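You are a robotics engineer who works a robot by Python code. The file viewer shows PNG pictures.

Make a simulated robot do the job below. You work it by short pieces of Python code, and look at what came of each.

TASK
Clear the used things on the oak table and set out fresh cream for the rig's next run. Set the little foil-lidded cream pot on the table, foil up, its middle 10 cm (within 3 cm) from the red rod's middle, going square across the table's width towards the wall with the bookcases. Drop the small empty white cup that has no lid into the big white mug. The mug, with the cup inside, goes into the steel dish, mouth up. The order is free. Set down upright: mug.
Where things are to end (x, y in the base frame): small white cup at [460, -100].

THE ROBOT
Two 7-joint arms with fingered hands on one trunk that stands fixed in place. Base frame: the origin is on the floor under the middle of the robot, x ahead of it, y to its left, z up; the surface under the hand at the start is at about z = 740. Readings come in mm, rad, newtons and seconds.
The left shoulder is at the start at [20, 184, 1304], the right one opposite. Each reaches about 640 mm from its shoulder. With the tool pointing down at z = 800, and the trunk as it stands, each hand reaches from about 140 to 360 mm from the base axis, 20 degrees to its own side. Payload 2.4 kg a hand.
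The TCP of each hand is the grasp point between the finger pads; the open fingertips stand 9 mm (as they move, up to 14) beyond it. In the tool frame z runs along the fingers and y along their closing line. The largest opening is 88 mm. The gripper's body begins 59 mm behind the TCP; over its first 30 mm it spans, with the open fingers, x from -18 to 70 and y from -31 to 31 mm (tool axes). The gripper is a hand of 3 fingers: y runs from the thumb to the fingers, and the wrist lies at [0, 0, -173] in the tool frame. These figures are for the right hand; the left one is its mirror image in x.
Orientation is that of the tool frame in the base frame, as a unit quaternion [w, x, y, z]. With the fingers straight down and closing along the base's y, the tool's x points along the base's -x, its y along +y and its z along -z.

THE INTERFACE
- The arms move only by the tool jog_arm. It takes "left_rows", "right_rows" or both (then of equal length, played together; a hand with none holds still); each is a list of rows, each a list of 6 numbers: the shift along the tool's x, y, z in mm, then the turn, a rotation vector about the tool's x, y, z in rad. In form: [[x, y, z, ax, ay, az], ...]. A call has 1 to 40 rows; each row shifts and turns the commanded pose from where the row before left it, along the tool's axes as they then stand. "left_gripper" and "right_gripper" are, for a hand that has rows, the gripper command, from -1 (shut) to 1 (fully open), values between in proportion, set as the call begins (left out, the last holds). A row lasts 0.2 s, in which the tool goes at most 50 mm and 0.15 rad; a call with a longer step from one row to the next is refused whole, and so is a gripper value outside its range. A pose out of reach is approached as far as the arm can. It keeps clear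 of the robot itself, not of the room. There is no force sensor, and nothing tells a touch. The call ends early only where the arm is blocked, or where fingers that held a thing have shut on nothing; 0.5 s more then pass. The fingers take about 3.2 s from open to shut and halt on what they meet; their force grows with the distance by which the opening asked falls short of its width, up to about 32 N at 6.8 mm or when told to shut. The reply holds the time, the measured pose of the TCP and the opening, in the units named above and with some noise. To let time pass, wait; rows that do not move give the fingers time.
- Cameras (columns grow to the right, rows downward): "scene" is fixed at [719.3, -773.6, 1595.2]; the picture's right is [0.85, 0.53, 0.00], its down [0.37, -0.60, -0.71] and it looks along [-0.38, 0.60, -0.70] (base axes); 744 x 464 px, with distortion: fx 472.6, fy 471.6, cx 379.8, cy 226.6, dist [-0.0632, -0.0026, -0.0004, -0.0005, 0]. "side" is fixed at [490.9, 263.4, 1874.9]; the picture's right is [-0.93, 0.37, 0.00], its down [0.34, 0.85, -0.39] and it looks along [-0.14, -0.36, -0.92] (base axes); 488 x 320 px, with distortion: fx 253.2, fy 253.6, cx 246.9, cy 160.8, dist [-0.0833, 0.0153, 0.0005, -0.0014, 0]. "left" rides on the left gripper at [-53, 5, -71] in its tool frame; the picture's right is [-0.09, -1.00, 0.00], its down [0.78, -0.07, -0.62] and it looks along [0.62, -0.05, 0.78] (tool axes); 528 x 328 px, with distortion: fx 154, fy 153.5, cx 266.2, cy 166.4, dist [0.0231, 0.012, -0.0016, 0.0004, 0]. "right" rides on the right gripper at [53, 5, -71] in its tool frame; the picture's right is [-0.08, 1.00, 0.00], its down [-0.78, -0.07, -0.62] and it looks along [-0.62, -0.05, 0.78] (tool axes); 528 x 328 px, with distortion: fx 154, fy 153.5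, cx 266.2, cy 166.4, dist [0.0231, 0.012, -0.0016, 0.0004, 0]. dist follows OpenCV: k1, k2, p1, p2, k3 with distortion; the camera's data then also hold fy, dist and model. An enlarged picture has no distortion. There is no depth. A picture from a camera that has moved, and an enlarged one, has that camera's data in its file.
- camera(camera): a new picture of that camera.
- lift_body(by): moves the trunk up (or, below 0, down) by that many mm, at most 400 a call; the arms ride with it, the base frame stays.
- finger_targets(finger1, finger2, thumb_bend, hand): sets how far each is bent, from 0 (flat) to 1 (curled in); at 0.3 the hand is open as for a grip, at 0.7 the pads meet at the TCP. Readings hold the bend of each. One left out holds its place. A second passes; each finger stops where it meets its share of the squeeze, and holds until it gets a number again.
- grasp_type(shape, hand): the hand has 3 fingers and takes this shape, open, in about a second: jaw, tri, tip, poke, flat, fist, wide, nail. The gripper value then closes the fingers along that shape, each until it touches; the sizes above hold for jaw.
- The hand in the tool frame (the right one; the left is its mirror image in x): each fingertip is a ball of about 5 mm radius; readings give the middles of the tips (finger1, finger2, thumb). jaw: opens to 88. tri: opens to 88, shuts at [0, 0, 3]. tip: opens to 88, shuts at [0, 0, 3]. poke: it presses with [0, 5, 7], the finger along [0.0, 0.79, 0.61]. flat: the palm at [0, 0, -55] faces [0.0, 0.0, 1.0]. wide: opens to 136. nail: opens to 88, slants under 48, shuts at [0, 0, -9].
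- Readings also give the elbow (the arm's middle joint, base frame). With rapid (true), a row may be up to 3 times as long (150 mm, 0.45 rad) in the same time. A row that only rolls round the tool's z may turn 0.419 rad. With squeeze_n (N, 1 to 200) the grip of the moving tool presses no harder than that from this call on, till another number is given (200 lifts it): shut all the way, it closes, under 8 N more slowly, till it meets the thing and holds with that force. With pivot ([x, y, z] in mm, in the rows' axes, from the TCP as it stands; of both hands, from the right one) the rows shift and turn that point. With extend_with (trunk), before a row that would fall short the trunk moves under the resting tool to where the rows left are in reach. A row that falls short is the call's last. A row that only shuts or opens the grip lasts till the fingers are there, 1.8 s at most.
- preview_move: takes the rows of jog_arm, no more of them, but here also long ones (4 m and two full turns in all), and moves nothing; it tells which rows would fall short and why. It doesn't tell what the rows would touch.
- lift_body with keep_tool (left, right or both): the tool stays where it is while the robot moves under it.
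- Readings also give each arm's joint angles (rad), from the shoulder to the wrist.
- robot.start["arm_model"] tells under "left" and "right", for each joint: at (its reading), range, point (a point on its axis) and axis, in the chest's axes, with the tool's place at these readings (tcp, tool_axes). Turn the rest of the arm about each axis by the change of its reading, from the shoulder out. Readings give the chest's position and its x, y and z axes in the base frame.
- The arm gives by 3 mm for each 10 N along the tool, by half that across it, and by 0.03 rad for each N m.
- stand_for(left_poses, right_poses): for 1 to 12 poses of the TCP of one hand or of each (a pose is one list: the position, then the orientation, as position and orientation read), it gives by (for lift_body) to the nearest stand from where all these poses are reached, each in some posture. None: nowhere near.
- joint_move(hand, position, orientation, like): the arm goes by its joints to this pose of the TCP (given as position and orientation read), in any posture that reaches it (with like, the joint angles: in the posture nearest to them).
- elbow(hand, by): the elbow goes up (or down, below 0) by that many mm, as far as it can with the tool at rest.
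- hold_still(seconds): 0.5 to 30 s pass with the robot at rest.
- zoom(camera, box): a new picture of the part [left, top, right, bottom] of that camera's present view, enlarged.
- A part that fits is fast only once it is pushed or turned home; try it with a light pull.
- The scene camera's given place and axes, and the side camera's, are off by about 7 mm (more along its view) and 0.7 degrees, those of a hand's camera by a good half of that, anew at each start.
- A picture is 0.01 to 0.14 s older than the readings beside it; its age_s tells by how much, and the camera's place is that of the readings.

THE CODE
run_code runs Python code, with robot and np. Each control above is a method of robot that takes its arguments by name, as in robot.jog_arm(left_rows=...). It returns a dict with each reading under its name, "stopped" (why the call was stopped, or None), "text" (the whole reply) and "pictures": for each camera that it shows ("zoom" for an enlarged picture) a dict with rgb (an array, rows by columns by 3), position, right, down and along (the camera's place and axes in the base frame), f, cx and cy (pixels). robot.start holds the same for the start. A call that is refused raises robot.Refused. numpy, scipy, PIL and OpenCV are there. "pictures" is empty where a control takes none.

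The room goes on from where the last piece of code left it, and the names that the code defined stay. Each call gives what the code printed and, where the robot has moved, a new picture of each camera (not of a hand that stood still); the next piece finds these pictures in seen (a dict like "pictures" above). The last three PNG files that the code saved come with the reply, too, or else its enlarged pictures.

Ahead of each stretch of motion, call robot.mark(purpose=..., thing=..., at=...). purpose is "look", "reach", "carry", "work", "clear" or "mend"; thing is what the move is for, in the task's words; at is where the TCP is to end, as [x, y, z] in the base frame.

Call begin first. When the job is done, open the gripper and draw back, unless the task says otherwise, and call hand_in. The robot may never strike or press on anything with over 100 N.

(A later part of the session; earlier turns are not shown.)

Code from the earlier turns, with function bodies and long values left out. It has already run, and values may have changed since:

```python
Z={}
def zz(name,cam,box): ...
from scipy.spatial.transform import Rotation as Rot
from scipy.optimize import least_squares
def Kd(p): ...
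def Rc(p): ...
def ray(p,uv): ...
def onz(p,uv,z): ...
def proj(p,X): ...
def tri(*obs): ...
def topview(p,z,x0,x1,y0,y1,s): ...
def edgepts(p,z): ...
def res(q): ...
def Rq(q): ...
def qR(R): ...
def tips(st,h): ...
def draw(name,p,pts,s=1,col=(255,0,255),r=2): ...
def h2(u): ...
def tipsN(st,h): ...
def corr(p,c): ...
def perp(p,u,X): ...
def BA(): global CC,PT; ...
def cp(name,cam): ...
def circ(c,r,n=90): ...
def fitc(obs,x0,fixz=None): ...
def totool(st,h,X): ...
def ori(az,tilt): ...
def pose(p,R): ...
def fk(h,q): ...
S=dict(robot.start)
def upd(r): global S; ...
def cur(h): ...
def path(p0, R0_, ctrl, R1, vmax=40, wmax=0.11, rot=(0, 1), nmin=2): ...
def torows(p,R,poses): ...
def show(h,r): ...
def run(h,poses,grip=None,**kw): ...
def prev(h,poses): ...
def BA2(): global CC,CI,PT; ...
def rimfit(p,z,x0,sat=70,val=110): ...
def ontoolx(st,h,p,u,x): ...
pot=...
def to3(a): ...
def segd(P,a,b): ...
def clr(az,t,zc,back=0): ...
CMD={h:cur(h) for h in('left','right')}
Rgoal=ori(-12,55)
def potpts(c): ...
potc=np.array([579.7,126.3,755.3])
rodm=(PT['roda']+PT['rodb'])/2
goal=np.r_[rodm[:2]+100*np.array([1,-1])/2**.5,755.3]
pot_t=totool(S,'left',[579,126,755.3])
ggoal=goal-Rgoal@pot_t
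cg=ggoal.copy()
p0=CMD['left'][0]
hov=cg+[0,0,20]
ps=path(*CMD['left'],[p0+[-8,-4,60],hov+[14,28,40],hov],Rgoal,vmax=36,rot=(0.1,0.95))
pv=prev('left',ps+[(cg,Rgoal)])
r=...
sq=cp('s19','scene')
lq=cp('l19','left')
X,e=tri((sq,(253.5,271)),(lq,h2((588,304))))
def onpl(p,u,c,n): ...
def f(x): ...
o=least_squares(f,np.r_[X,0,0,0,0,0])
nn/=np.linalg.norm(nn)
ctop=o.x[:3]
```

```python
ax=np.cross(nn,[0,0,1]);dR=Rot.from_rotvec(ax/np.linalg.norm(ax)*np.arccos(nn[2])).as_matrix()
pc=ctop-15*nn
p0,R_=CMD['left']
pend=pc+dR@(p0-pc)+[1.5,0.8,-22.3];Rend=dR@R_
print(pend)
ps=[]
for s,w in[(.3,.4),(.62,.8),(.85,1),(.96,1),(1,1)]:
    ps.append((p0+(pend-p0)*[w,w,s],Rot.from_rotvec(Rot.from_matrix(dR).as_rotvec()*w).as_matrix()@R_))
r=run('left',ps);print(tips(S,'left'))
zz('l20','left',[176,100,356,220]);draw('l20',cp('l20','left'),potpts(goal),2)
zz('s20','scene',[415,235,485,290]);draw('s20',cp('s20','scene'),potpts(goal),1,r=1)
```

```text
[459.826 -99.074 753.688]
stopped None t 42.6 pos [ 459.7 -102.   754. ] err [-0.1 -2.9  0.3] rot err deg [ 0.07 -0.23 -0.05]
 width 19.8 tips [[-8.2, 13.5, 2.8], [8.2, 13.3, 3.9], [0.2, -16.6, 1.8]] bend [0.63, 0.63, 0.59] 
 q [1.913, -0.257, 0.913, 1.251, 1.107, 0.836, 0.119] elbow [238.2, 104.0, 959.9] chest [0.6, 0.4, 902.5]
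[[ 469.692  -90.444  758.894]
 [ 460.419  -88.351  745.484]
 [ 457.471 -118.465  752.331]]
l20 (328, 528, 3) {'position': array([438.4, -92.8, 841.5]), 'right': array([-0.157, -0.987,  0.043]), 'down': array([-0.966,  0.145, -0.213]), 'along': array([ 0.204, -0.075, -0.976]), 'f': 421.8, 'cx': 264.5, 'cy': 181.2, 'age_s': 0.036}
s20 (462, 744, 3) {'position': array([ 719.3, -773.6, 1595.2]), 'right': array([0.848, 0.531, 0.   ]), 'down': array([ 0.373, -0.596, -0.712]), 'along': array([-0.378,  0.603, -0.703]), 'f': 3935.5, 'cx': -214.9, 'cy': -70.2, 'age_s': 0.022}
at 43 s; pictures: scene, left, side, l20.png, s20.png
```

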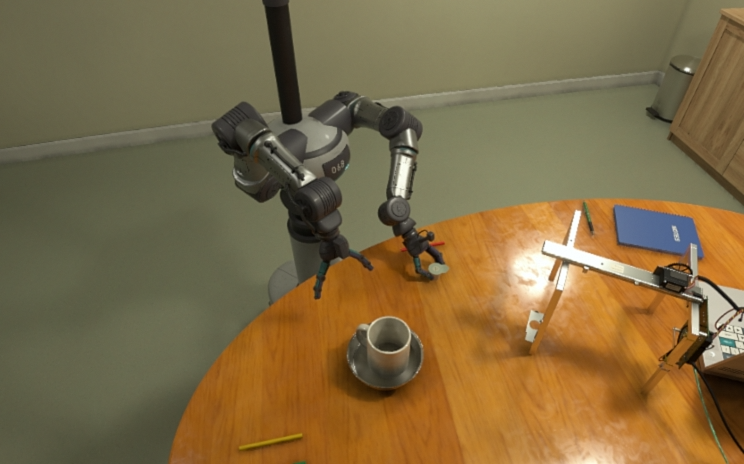

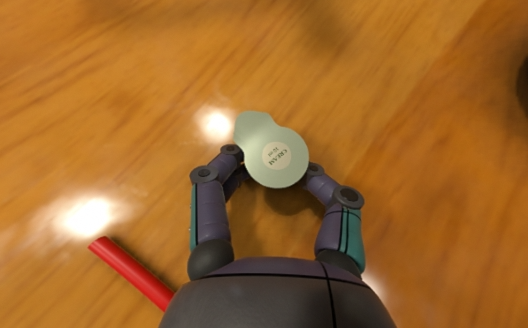

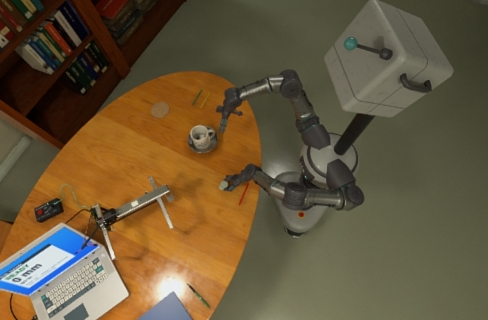

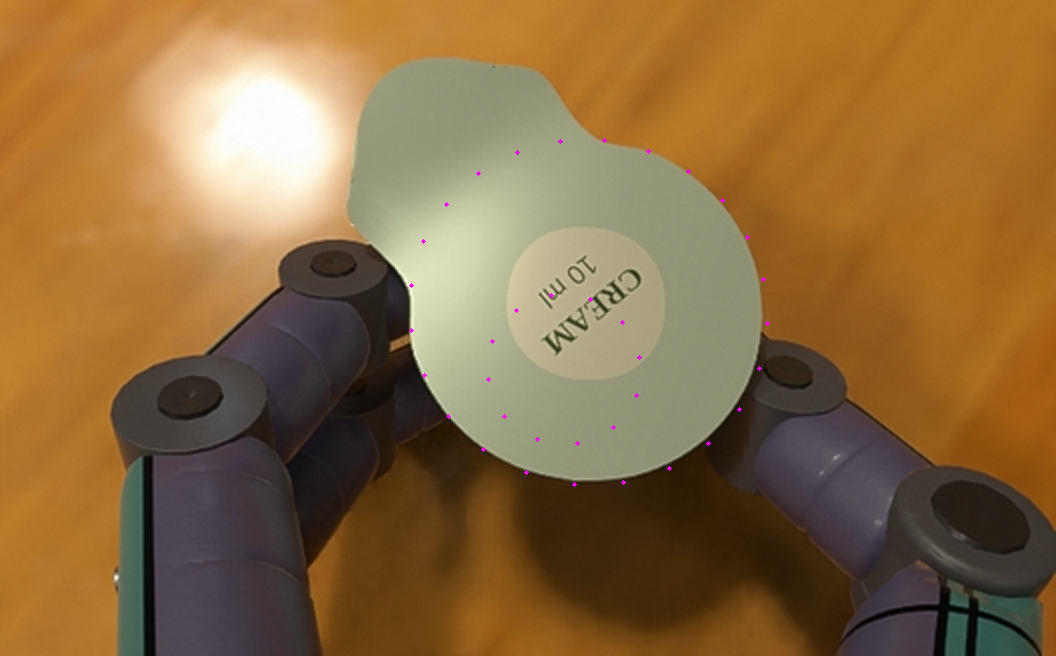

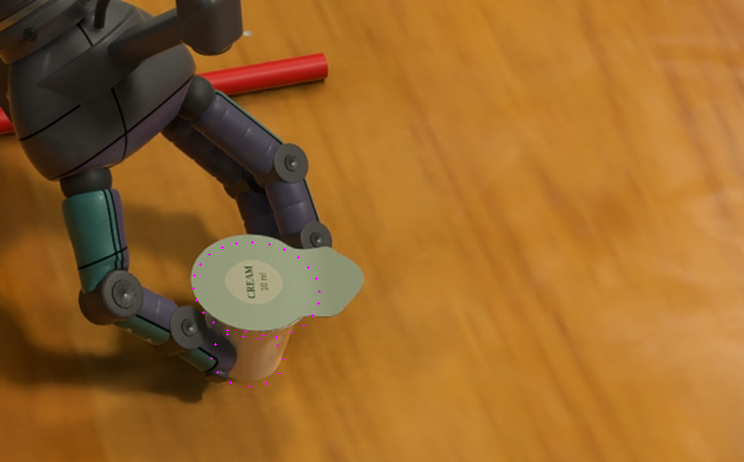

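```python
p0,R_=CMD['left']
pback=p0+[-95,45,115]
robot.mark(purpose='clear',thing='foil-lidded cream pot',at=pback.tolist())
r=run('left',[CMD['left']],grip=0.35)
if S['left_gripper_width']>50:
    r=run('left',path(p0,R_,[p0-70*R_[:,2],pback],R_,vmax=34),grip=1)
zz('s21','scene',[385,225,475,295]);zz('d21','side',[180,110,270,215]);zz('s21m','scene',[325,290,455,405])
```

```text
stopped None t 44.5 pos [ 458.8 -100.2  753.1] err [-1.  -1.1 -0.6] rot err deg [ 0.07 -0.23 -0.05]
 width 59.2 tips [[-7.9, 35.0, 3.8], [8.3, 35.7, 2.0], [-0.1, -34.8, 3.4]] bend [0.43, 0.43, 0.43] 
 q [1.909, -0.258, 0.911, 1.25, 1.105, 0.834, 0.12] elbow [240.8, 101.7, 962.3] chest [0.6, 0.4, 902.6]
stopped None t 46.1 pos [364.9 -53.8 869.9] err [0.1 0.3 1.2] rot err deg [ 0.17 -0.24  0.  ]
 width 87.6 tips [[-7.4, 49.3, 3.0], [7.6, 50.3, 2.6], [-0.3, -50.2, 2.7]] bend [0.3, 0.3, 0.28] 
 q [2.388, 0.045, 1.14, 1.904, 1.3, 1.045, 0.216] elbow [188.8, 172.2, 1070.3] chest [0.6, 0.4, 902.6]
s21 (462, 744, 3) {'position': array([ 719.3, -773.6, 1595.2]), 'right': array([0.848, 0.531, 0.   ]), 'down': array([ 0.373, -0.596, -0.712]), 'along': array([-0.378,  0.603, -0.703]), 'f': 3099.3, 'cx': 41.4, 'cy': 10.5, 'age_s': 0.035}
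d21 (321, 488, 3) {'position': array([ 490.9,  263.4, 1874.9]), 'right': array([-0.929,  0.371,  0.   ]), 'down': array([ 0.341,  0.855, -0.391]), 'along': array([-0.145, -0.363, -0.921]), 'f': 768.7, 'cx': 311.0, 'cy': 155.4, 'age_s': 0.03}
s21m (462, 744, 3) {'position': array([ 719.3, -773.6, 1595.2]), 'right': array([0.848, 0.531, 0.   ]), 'down': array([ 0.373, -0.596, -0.712]), 'along': array([-0.378,  0.603, -0.703]), 'f': 1861.0, 'cx': 331.0, 'cy': -250.6, 'age_s': 0.035}
at 46 s; pictures: scene, left, side, s21.png, d21.png, s21m.png
```

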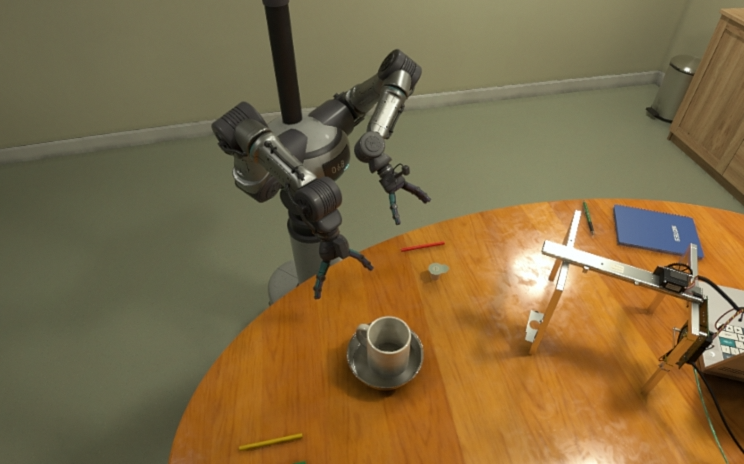

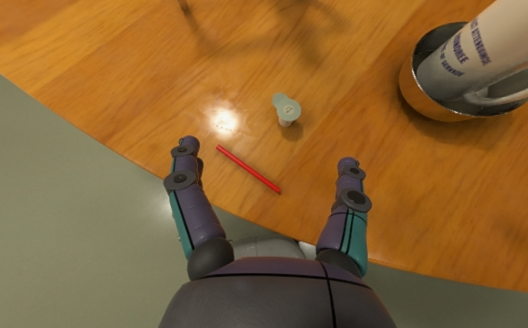

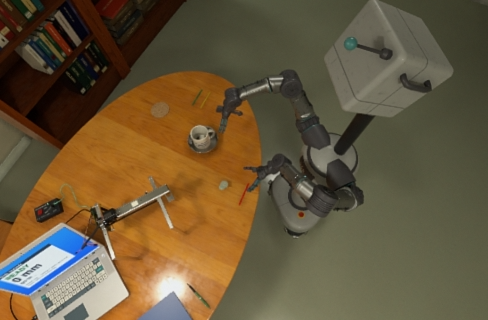

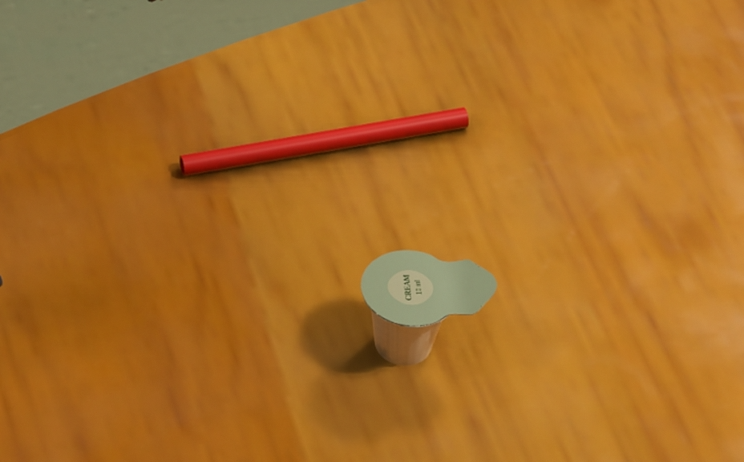

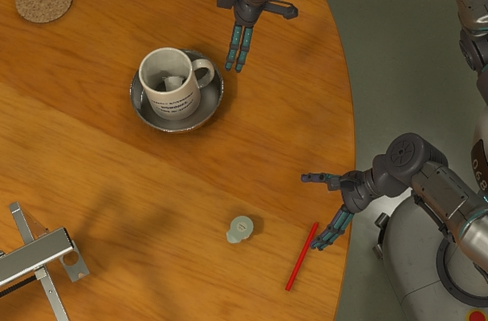

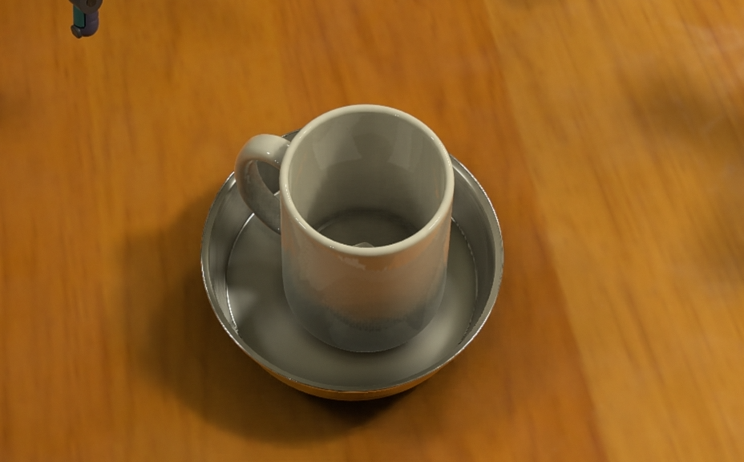

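```python
a,b=cp('s21','scene'),cp('d21','side')
P,_=tri((a,(410,287)),(b,(242,227)))
A,_=tri((a,(182,166)),(b,(316.5,223)));B,_=tri((a,(467,118)),(b,(288,290)))
d=(P-(A+B)/2)[:2];print(P,A,B,'dist',np.linalg.norm(d),'heading',np.degrees(np.arctan2(d[1],d[0])))
print('rod moved',A-PT['roda'],B-PT['rodb'])
print('mug top',tri((cp('s21m','scene'),(367,179)),(b,(165.5,70))))
```

```text
[ 459.2 -102.1  771.2] [350.2 -73.1 745.2] [429.5   7.3 743.8] dist 97.96970194912299 heading -44.93796922721683
rod moved [ 0.092 -0.515  0.825] [-0.272  0.589 -1.27 ]
mug top (array([ 483.7, -355.9,  849.2]), [0.1, 0.1])
at 46 s; pictures: none, as the robot has not moved
```

Request:
hand_in()

```text
Handed in.
```

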